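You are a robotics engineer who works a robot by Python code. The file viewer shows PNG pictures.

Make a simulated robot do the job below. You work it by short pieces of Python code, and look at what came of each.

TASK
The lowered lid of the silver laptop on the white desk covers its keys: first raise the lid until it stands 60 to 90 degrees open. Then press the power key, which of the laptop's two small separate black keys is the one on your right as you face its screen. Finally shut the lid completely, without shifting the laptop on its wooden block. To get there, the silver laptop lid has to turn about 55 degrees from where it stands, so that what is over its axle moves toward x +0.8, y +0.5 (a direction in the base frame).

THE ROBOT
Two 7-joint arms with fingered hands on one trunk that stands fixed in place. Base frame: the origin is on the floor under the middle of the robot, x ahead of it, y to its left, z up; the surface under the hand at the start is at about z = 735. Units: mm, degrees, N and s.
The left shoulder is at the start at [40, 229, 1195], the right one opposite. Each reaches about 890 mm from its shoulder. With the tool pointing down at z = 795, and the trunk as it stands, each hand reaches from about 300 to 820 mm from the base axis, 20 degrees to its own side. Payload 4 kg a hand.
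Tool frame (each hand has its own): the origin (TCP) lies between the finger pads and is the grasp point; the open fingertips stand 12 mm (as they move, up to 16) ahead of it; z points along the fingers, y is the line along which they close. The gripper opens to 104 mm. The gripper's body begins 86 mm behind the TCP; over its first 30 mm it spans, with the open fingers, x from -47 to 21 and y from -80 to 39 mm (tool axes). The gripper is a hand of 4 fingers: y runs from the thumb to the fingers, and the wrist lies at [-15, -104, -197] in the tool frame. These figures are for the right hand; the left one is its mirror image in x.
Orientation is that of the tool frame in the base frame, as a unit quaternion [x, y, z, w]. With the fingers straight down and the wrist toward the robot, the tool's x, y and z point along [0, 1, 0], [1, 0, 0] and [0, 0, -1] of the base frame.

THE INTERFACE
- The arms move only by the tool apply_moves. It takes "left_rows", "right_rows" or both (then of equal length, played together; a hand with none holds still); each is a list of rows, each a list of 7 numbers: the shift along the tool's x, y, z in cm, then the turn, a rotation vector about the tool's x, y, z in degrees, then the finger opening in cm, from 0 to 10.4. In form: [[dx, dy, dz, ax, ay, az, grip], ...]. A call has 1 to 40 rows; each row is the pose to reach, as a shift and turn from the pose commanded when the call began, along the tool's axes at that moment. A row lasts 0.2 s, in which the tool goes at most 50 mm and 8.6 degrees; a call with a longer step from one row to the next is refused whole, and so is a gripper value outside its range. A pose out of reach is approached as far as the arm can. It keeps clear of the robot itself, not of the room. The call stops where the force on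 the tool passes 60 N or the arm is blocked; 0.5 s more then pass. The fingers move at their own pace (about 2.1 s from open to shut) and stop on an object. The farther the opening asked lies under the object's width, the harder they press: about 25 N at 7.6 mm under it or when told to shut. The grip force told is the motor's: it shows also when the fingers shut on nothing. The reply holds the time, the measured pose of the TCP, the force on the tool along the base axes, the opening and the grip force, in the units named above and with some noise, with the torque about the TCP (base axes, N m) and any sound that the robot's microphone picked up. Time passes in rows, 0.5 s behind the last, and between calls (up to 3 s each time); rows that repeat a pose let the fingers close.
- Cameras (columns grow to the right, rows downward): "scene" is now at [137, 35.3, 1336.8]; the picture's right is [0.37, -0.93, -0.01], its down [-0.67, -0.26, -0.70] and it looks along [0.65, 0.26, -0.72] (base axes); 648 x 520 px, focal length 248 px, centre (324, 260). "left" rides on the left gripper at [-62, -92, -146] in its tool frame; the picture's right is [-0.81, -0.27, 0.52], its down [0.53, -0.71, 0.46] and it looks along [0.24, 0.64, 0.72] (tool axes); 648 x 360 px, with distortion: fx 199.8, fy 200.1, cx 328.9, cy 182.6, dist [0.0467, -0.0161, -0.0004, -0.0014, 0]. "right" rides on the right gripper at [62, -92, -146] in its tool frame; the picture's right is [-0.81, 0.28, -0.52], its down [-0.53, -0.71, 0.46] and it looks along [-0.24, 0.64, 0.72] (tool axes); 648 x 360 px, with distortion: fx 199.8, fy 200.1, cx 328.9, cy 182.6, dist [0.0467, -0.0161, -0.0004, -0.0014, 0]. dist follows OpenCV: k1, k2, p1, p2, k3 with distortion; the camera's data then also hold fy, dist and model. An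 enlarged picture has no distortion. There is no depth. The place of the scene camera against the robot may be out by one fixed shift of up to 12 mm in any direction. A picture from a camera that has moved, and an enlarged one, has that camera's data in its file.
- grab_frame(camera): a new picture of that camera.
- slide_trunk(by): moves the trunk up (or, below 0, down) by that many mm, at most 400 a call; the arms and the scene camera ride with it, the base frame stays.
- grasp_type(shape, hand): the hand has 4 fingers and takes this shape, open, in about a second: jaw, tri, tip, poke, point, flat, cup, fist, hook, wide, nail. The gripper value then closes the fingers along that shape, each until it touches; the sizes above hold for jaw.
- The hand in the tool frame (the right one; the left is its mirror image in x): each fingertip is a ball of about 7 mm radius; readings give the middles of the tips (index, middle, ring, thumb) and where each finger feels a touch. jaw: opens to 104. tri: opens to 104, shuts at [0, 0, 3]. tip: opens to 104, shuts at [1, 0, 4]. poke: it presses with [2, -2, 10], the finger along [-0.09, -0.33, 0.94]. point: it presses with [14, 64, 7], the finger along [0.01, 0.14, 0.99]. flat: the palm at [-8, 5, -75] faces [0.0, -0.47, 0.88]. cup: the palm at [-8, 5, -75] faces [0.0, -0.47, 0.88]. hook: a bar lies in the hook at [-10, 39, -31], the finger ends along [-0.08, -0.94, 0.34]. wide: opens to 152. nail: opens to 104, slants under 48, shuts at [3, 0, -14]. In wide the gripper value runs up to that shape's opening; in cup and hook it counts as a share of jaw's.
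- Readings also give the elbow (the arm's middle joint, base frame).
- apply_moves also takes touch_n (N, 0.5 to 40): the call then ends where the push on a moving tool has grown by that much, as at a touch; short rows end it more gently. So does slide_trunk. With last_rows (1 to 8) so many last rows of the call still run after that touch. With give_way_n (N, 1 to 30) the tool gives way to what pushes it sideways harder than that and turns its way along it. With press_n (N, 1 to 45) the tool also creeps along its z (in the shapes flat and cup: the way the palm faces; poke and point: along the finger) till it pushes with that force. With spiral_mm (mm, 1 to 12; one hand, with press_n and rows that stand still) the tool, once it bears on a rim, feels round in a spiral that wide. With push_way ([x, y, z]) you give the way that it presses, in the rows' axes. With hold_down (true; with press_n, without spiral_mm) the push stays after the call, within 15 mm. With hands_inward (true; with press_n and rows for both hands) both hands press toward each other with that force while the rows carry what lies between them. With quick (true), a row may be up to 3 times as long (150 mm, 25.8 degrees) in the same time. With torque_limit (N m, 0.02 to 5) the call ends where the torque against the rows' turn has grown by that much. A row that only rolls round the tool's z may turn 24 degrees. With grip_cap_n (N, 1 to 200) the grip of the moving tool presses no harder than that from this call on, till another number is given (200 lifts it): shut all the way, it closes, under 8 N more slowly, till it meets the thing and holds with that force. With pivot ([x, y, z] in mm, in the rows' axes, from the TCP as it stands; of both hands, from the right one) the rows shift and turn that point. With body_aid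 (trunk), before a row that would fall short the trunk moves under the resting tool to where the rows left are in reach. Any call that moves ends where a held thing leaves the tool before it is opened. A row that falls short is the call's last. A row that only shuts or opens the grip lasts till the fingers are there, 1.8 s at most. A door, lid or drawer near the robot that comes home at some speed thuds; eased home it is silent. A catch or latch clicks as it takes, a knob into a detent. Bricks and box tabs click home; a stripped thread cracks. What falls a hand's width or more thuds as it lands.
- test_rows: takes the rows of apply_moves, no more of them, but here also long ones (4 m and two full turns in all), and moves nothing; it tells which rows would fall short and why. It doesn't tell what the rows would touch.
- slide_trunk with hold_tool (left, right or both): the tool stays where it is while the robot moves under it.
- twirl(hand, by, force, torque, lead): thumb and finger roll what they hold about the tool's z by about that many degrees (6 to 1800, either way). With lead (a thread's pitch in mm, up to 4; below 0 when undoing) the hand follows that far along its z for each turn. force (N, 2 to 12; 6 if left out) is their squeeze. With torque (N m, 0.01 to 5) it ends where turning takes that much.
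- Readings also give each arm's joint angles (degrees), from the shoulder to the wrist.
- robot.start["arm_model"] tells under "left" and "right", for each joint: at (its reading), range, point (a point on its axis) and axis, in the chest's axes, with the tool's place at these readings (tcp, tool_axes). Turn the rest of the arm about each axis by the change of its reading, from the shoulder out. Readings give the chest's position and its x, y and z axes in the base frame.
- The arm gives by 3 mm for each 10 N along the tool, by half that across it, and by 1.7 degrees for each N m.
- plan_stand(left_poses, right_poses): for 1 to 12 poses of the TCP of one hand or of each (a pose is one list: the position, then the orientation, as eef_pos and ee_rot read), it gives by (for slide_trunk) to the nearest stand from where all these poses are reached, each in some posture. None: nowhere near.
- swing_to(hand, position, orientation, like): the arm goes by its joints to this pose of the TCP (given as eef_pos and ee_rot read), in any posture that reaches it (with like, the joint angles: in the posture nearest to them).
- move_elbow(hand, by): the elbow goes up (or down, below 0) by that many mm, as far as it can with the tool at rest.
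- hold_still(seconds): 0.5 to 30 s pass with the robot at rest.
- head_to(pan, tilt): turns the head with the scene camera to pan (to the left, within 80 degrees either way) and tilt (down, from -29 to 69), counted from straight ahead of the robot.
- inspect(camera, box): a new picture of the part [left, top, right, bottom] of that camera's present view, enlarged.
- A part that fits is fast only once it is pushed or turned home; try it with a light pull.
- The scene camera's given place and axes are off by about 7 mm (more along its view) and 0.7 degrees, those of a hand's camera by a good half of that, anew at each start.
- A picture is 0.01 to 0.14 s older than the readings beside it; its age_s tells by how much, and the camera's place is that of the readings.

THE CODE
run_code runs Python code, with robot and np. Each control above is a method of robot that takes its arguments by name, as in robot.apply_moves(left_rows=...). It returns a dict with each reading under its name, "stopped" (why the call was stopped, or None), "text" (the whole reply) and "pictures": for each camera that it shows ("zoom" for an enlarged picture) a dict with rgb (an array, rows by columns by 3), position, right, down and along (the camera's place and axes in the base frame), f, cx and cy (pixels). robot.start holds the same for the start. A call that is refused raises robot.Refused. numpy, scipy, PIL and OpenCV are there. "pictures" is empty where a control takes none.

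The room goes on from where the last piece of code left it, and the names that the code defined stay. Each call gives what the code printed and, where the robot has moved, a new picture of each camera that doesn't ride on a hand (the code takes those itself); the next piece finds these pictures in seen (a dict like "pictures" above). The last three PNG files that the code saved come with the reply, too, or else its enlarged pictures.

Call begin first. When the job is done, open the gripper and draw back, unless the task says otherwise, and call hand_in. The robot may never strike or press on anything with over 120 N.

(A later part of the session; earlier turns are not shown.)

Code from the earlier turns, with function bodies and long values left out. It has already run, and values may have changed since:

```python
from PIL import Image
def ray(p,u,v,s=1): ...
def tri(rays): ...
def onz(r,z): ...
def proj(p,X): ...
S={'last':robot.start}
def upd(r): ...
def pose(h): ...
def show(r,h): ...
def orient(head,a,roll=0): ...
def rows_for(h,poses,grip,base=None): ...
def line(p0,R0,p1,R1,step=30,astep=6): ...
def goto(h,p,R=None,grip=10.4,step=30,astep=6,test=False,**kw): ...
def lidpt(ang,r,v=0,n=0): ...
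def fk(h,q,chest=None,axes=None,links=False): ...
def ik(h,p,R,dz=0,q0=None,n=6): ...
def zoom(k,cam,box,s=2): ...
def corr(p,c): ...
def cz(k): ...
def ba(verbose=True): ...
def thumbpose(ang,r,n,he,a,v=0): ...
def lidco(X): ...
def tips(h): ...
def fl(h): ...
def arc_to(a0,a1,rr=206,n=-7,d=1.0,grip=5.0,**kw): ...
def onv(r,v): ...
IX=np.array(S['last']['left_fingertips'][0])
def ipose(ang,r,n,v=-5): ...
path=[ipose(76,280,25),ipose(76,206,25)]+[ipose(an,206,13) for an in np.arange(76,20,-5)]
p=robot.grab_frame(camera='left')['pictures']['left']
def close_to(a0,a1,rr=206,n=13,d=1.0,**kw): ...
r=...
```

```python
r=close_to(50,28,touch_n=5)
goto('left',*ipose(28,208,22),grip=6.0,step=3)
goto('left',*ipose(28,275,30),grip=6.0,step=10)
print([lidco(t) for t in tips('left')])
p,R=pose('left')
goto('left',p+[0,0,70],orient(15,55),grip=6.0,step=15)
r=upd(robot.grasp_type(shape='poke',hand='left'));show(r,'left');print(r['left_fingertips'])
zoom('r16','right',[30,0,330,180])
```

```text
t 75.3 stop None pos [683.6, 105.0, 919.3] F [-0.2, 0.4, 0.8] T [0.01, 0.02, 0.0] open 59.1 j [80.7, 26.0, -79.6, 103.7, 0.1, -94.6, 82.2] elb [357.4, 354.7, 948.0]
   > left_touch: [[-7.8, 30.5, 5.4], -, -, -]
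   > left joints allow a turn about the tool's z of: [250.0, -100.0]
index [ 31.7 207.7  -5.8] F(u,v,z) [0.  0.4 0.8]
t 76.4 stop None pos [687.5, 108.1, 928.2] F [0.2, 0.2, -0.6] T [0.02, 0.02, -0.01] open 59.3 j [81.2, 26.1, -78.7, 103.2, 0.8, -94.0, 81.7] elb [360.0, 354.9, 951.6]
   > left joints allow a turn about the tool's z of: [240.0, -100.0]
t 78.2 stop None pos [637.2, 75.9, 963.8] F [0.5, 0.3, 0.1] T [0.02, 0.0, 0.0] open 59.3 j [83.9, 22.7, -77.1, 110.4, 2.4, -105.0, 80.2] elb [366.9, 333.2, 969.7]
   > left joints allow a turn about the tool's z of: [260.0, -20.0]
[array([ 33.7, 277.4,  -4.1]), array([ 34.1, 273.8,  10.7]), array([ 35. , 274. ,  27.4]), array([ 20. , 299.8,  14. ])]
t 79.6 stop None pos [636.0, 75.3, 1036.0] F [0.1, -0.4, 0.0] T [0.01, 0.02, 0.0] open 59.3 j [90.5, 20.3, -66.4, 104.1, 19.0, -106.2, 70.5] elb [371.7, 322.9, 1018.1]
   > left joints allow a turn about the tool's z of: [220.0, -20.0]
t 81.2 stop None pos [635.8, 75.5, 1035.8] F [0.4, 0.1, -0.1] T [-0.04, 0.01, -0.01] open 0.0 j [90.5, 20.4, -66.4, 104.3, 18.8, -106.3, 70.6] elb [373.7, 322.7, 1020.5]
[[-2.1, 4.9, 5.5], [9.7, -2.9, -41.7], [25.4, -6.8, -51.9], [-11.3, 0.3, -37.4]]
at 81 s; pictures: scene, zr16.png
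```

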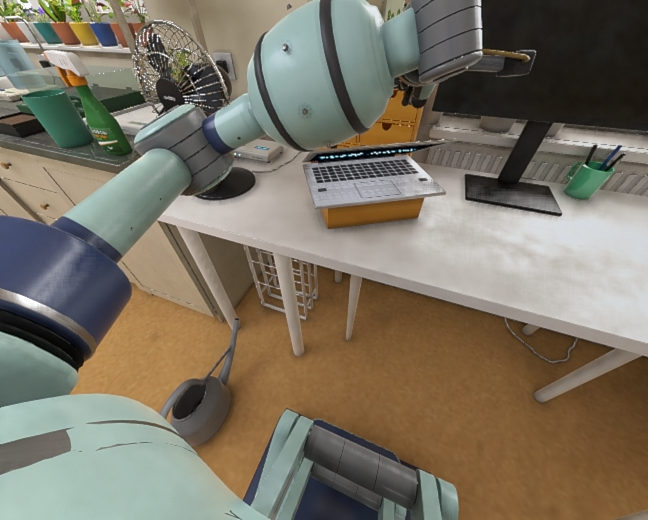

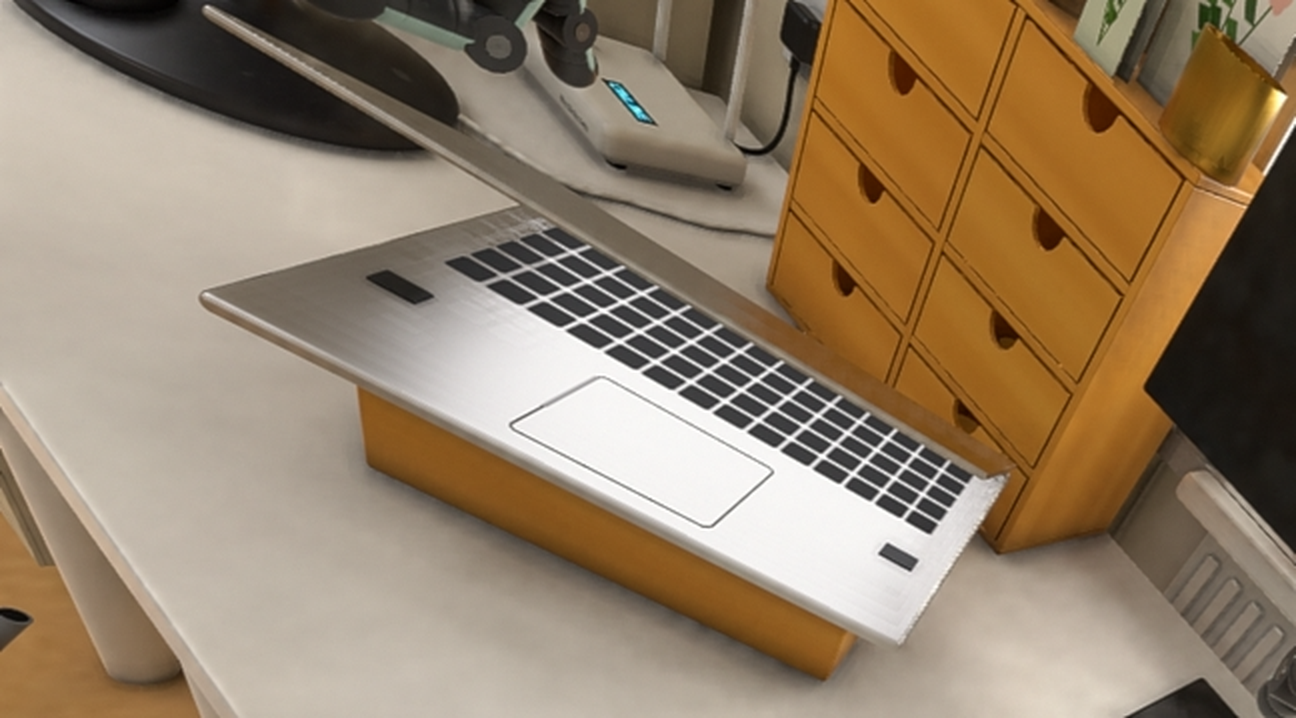

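```python
IT=np.array([-2.3,4.4,4.3])
def ppose(ang,r=184,n=13,v=0):
    R=orient(5,68+ang*0.5); return lidpt(ang,r,v,n)-R.apply(IT),R
path=[ppose(28,n=40)]+[ppose(an) for an in [28,20,10,0,-2]]
t=robot.test_rows(left_rows=rows_for('left',path,0.0));print(t['text'])
assert 'every row' in t['text']
goto('left',*ppose(28,n=40),grip=0.0,step=12)
goto('left',*ppose(28,n=14),grip=0.0,step=3,touch_n=4)
arc=[ppose(an) for an in np.arange(27,4.9,-1)]
r=upd(robot.apply_moves(left_rows=rows_for('left',arc,0.0),touch_n=5));show(r,'left');print(lidco(tips('left')[0]),fl('left'))
zoom('r17','right',[50,30,290,180])
zoom('l17','left',[300,130,560,330])
```

```text
every row is in reach
left fingertips at the last pose, as now bent (base frame): [[706.0, 108.0, 839.0], [680.0, 117.0, 879.0], [671.0, 132.0, 886.0], [686.0, 98.0, 875.0]]
t 84.1 stop None pos [734.1, 131.1, 956.7] F [0.3, 0.8, 0.2] T [0.0, -0.02, -0.01] open 0.0 j [88.0, 19.8, -58.8, 70.4, 42.7, -86.2, 44.2] elb [372.4, 322.2, 1005.5]
   > left joints allow a turn about the tool's z of: [70.0, -60.0]
t 86.4 stop None pos [723.1, 127.6, 936.1] F [-0.4, -0.3, 0.0] T [0.04, 0.01, 0.0] open 0.0 j [87.1, 21.8, -61.4, 75.4, 43.2, -86.4, 47.9] elb [370.7, 333.7, 994.1]
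   > left joints allow a turn about the tool's z of: [80.0, -70.0]
t 91.5 stop None pos [699.9, 109.6, 864.4] F [-0.4, -0.1, -1.5] T [0.0, -0.04, -0.02] open 0.0 j [75.8, 27.1, -65.4, 93.7, 26.5, -81.8, 61.8] elb [352.0, 362.3, 930.4]
   > left joints allow a turn about the tool's z of: [120.0, -100.0]
[  8.5 188.4   0.3] [-0.4  0.1 -1.5]
at 92 s; pictures: scene, zr17.png, zl17.png
```

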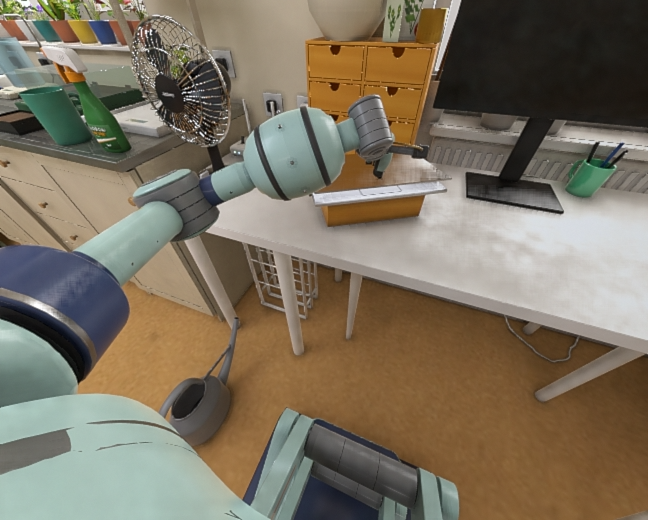

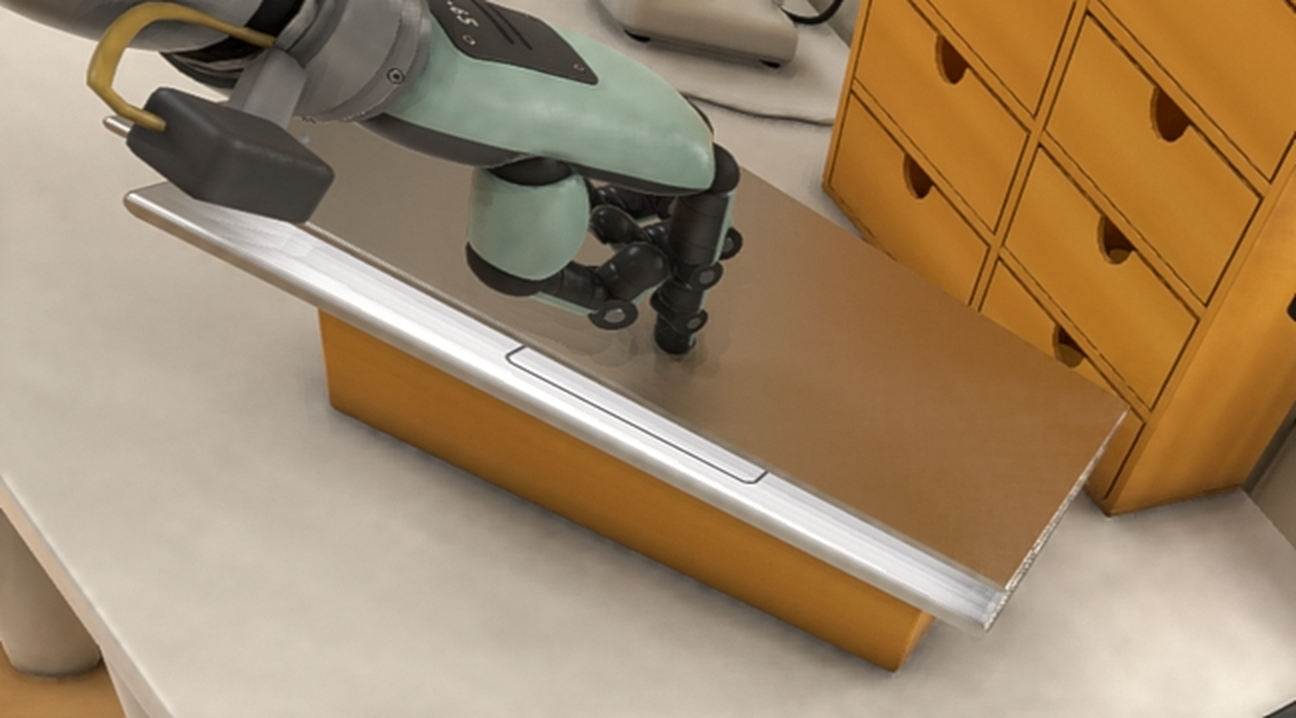

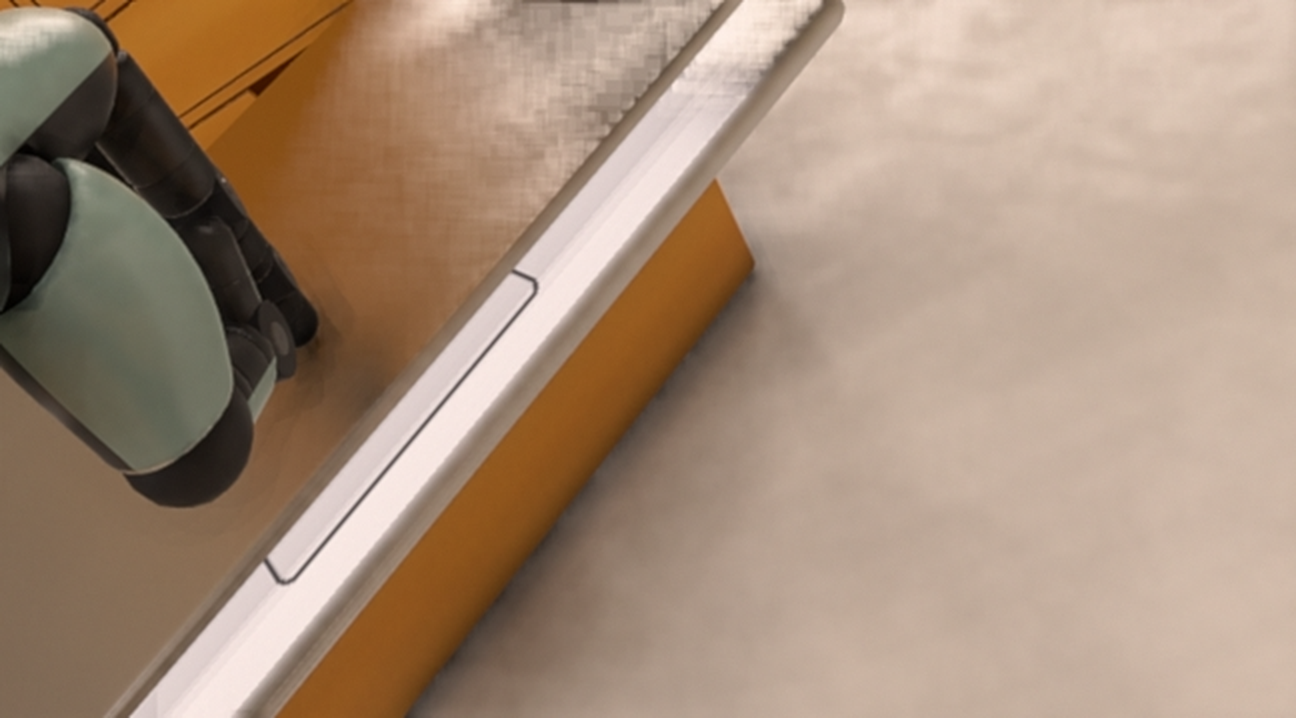

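```python
p,R=pose('left')
rows=rows_for('left',[(p+[0,0,-d],R) for d in np.arange(0.8,28.1,0.8)],0.0)
r=upd(robot.apply_moves(left_rows=rows,touch_n=6));show(r,'left');print(tips('left')[0],lidco(tips('left')[0]),fl('left'))
r=upd(robot.hold_still(seconds=0.5));show(r,'left')
zoom('r18','right',[50,30,290,180])
zoom('l18','left',[300,130,560,330])
```

```text
t 97.5 stop stopped in row 28 (left hand): the force on the tool changed by as much as was asked; the commanded pose now lies on the row's line, as far along as the tool got pos [699.4, 108.5, 848.9] F [-0.2, 0.8, 1.7] T [0.0, 0.0, -0.05] open 0.0 j [74.3, 27.5, -66.5, 94.1, 24.8, -80.3, 63.4] elb [349.5, 361.5, 921.1]
   > left_touch: [[-4.4, 3.4, 9.6], -, -, -]
   > left joints allow a turn about the tool's z of: [120.0, -110.0]
   > stopped in row 28 (left hand): the force on the tool changed by as much as was asked; the commanded pose now lies on the row's line, as far along as the tool got
[700.99959868 106.02069052 845.36385682] [  3.8 187.7  -0.4] [0.3 0.8 1.7]
t 98.1 stop None pos [699.6, 108.4, 848.9] F [0.0, 0.4, 2.2] T [0.0, -0.01, 0.02] open 0.0 j [74.4, 27.4, -66.4, 93.8, 25.3, -80.4, 63.1] elb [350.2, 364.1, 923.9]
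   > left_mean force: [-0.56, 0.27, 3.07]
   > left_touch: [[-4.3, 2.6, 10.5], -, -, -]
   > right_mean force: [-0.09, -0.43, -0.06]
at 98 s; pictures: scene, zr18.png, zl18.png
```

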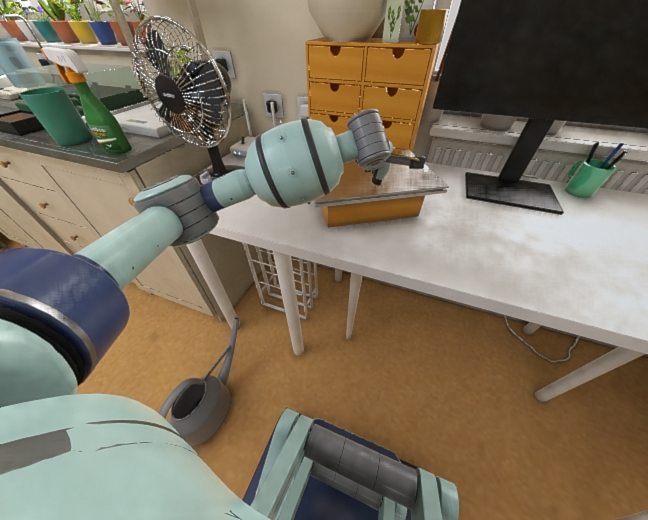

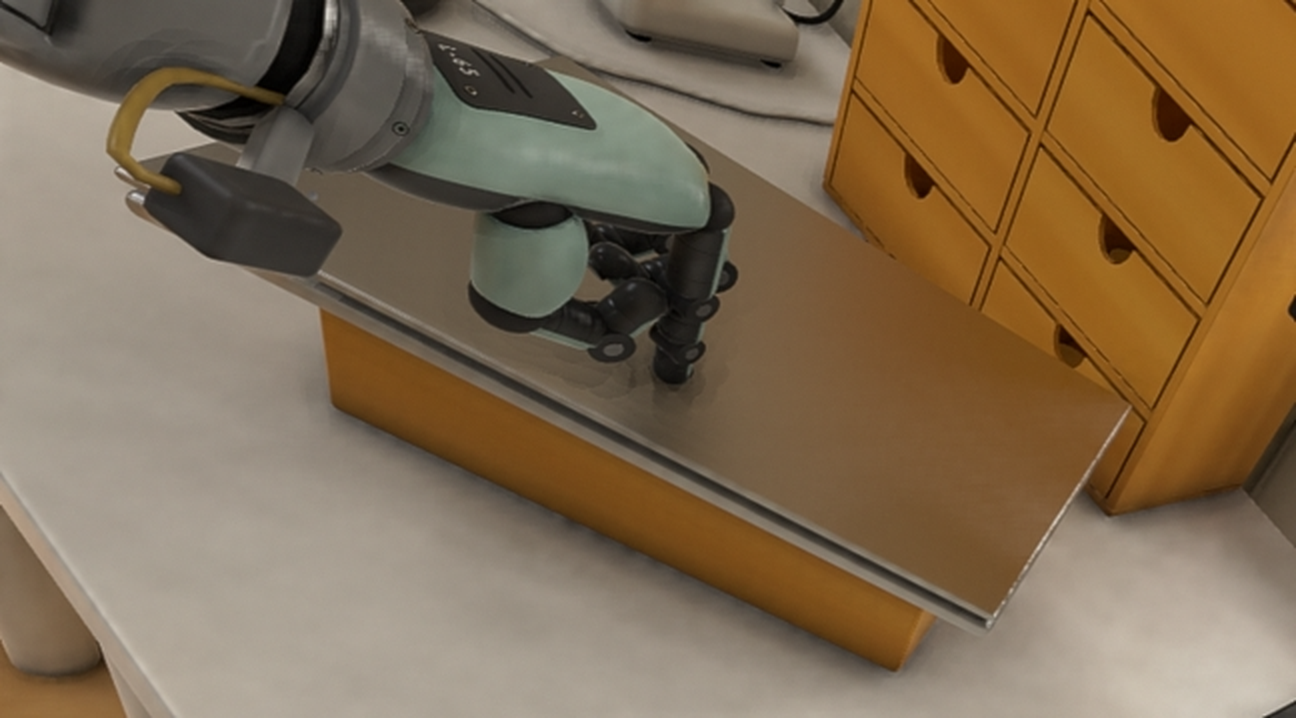

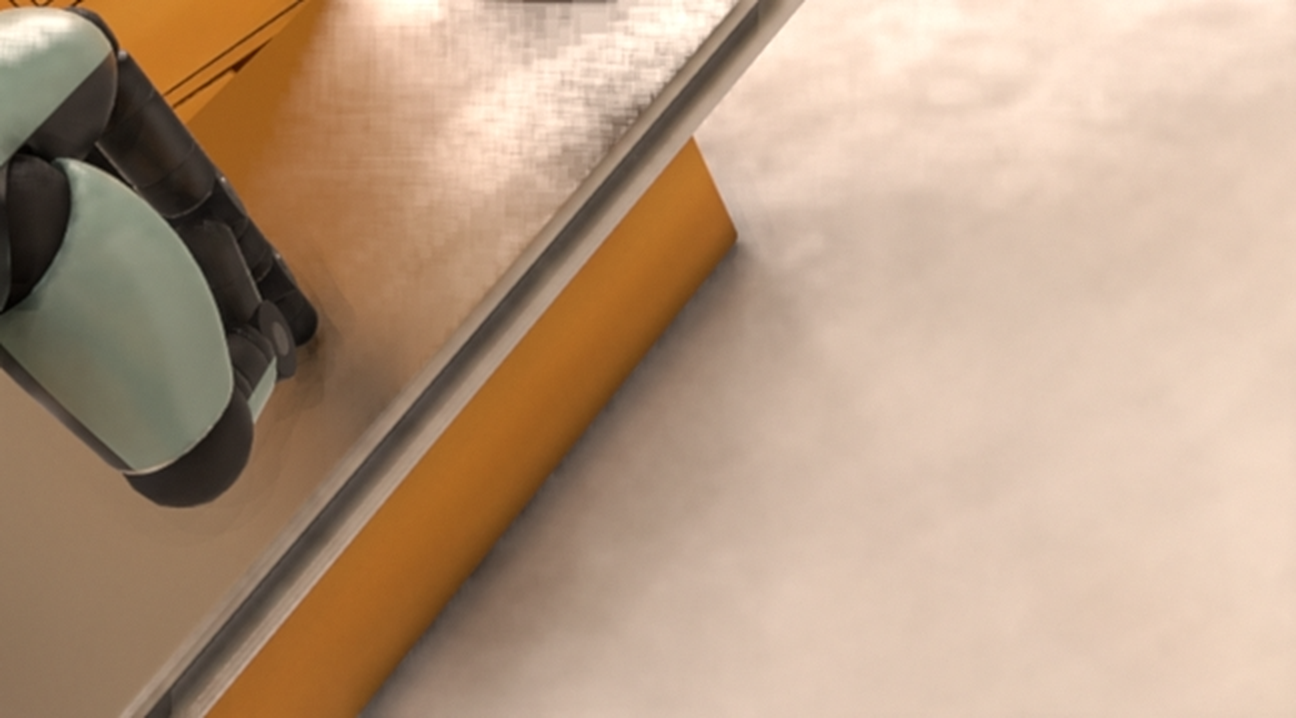

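```python
p,R=pose('left')
rows=rows_for('left',[(p+[0,0,-d],R) for d in np.arange(0.4,8.1,0.4)],0.0)
r=upd(robot.apply_moves(left_rows=rows,touch_n=7));show(r,'left');print(tips('left')[0])
zoom('r19','right',[190,105,290,175])
p,R=pose('left')
goto('left',p+[0,0,40],R,grip=0.0,step=5)
zoom('r20','right',[190,105,290,175])
goto('left',[600,200,1030],orient(0,70),grip=0.0,step=20)
zoom('s20','scene',[295,125,455,245])
```

```text
t 101.2 stop stopped in row 13 (left hand): the force on the tool changed by as much as was asked; the commanded pose now lies on the row's line, as far along as the tool got pos [698.2, 108.0, 847.9] F [0.7, 0.5, 2.9] T [0.01, -0.01, 0.01] open 0.0 j [74.0, 27.7, -66.2, 94.4, 24.9, -80.2, 63.4] elb [349.7, 367.8, 921.8]
   > left_touch: [[-4.9, 5.4, 10.3], -, -, -]
   > left joints allow a turn about the tool's z of: [120.0, -110.0]
   > stopped in row 13 (left hand): the force on the tool changed by as much as was asked; the commanded pose now lies on the row's line, as far along as the tool got
[700.66081582 106.28278111 845.34352884]
t 103.1 stop None pos [698.9, 108.3, 888.5] F [-0.3, 0.5, -0.4] T [-0.03, 0.01, 0.04] open 0.0 j [77.5, 26.7, -64.1, 93.6, 28.0, -83.4, 60.4] elb [353.6, 359.7, 939.2]
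   > left joints allow a turn about the tool's z of: [120.0, -100.0]
t 106.1 stop None pos [599.8, 200.9, 1028.0] F [1.1, 0.2, -0.2] T [-0.03, -0.02, 0.0] open 0.0 j [86.4, 43.0, -51.0, 111.4, 48.6, -95.1, 51.6] elb [309.3, 448.0, 1000.5]
   > left joints allow a turn about the tool's z of: [190.0, -150.0]
at 106 s; pictures: scene, zr19.png, zr20.png, zs20.png
```

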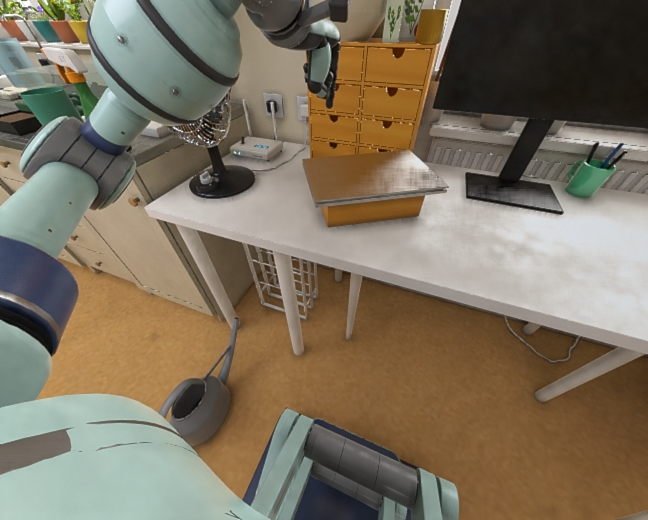

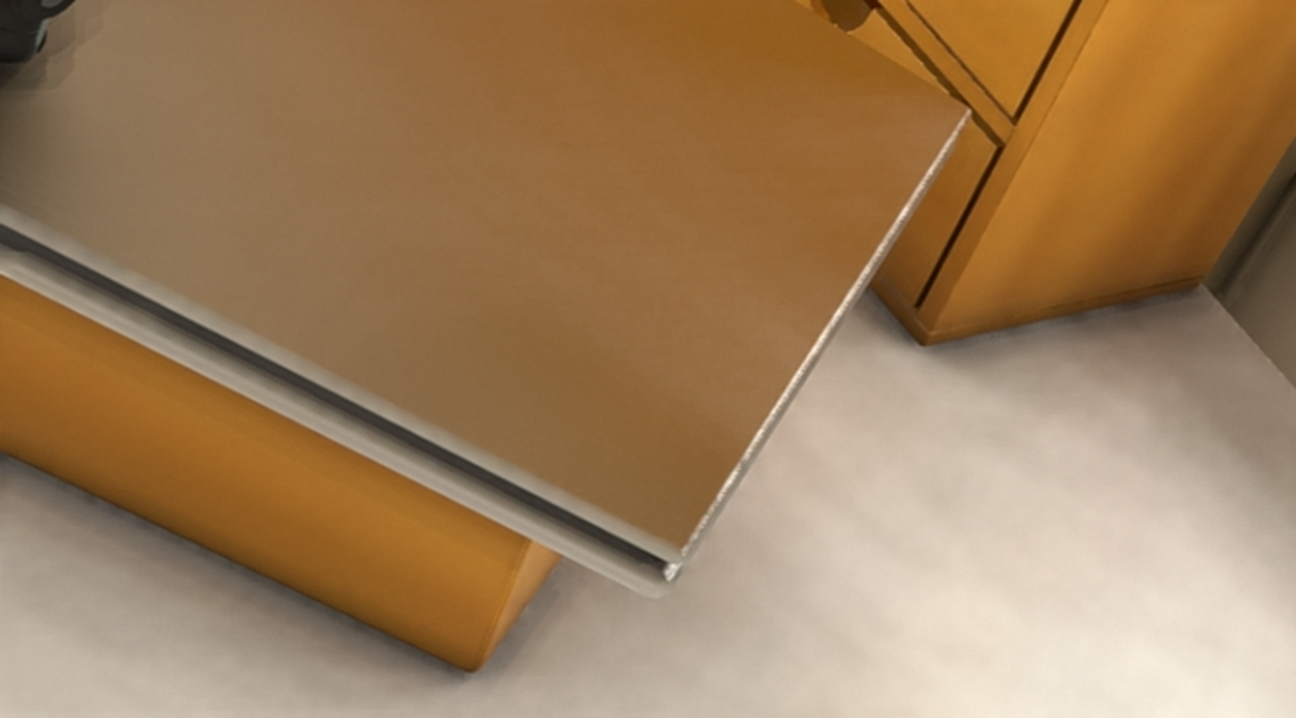

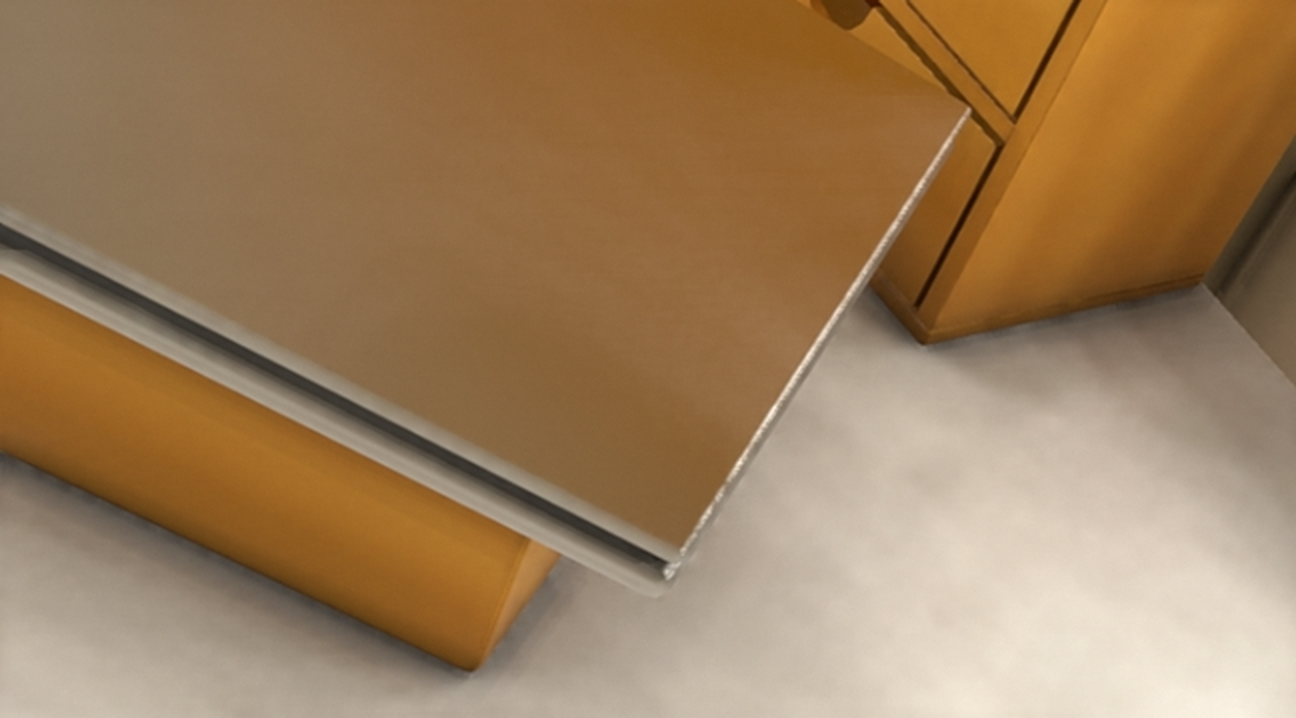

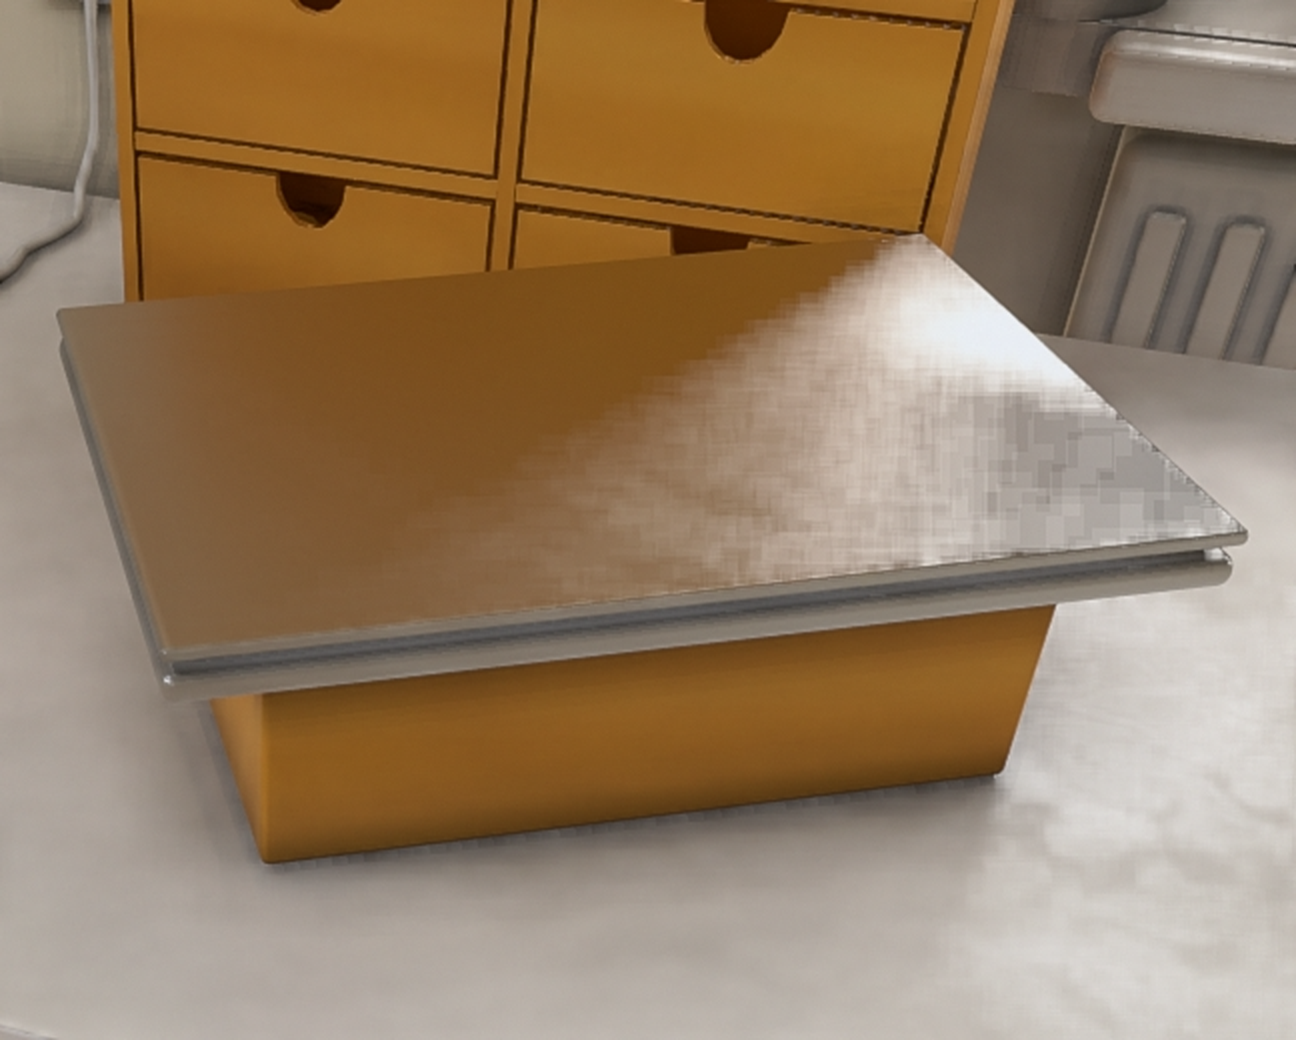

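```python
goto('left',[530,260,1060],orient(0,80),grip=0.0,step=20)
r=upd(robot.grasp_type(shape='jaw',hand='left'))
r=upd(robot.hold_still(seconds=2));show(r,'left')
zoom('r21','right',[50,30,290,180])
zoom('s21','scene',[295,125,455,245])
fr,e=tri([ray(cz('s20'),1247,531,2),ray(cz('r20'),682,553,2)]);print(fr,e)
br,e=tri([ray(cz('s20'),921,234,2),ray(cz('r20'),969,108,2)]);print(br,e)
print('lid slope deg',np.degrees(np.arcsin((fr-br)[2]/np.linalg.norm(fr-br))))
```

```text
t 107.7 stop None pos [530.8, 259.0, 1060.3] F [0.4, 0.3, 0.8] T [0.03, -0.03, 0.02] open 0.0 j [90.6, 50.8, -44.4, 112.9, 66.1, -104.9, 47.2] elb [272.3, 482.5, 1025.9]
   > left joints allow a turn about the tool's z of: [140.0, -140.0]
t 110.7 stop None pos [530.9, 258.9, 1060.3] F [-1.1, 0.0, 0.4] T [-0.01, -0.01, -0.02] open 102.9 j [90.7, 50.7, -44.5, 112.9, 66.0, -104.9, 47.2] elb [272.3, 482.5, 1025.9]
   > left_mean force: [0.11, -0.15, -0.07]
   > right_mean force: [0.06, -0.06, 0.06]
[757.68646503 -54.15576281 838.56705182] [0.4, 0.4]
[949.03527804  66.46249576 838.73293696] [0.6, 0.6]
lid slope deg -0.042019557003268794
at 111 s; pictures: scene, zr21.png, zs21.png
```

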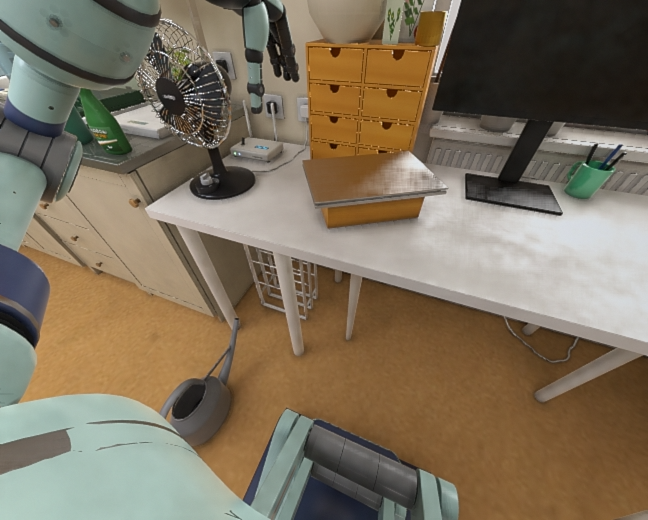

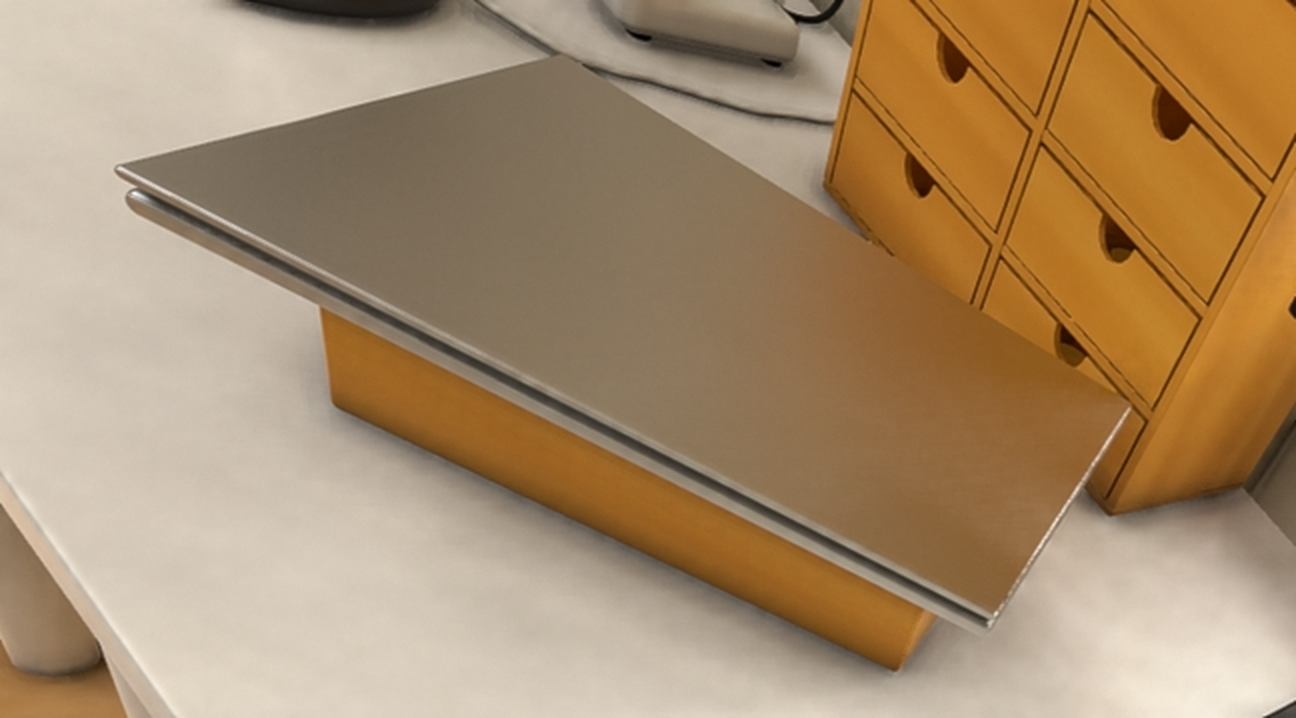

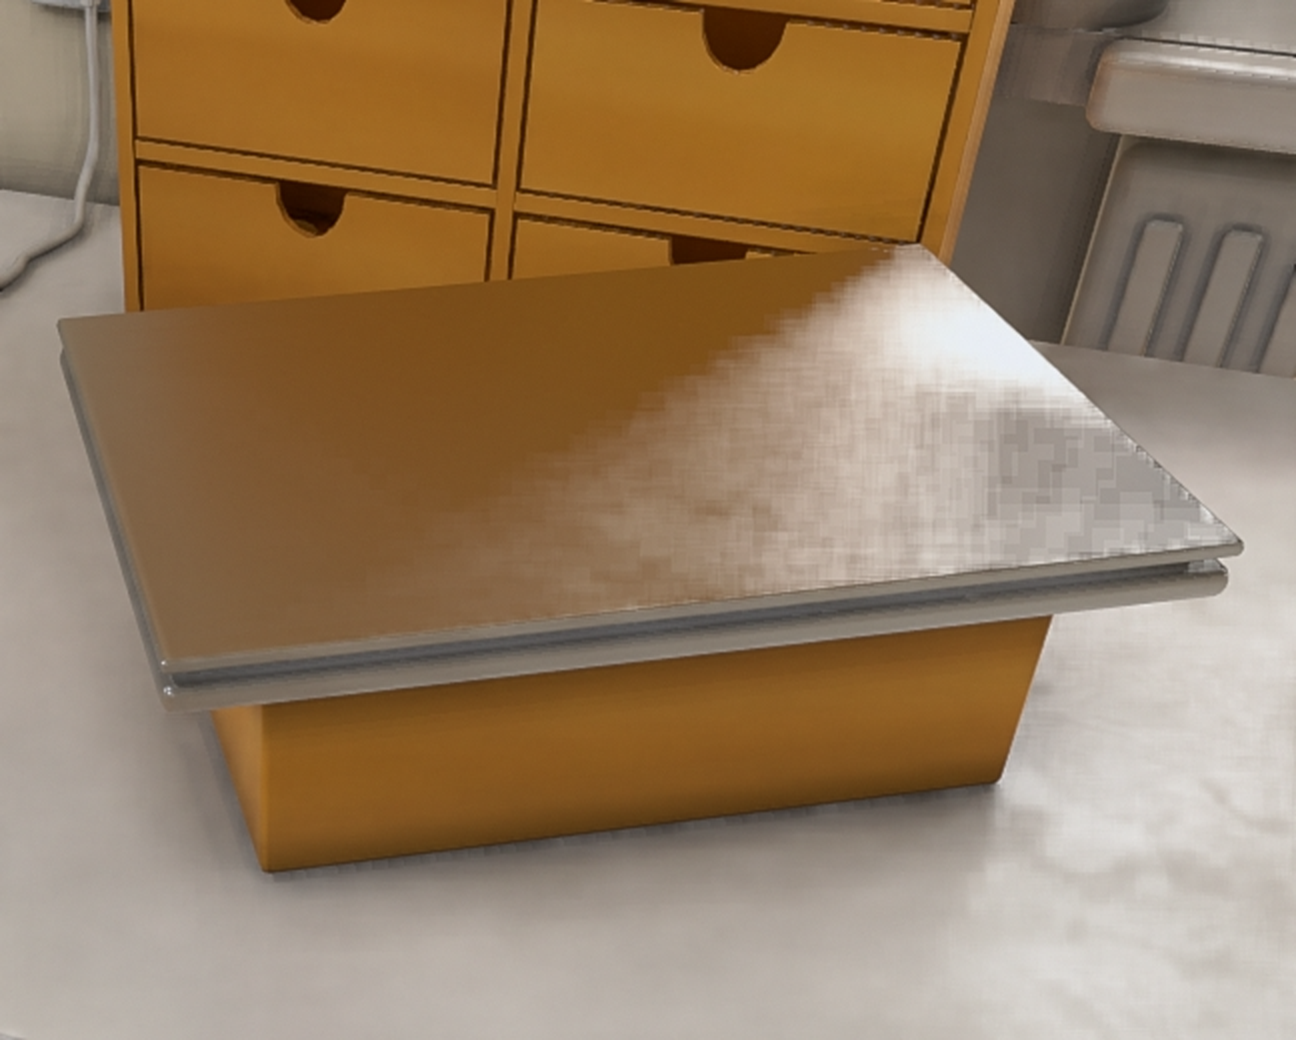

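Request:
hand_in()

```text
Handed in.
```

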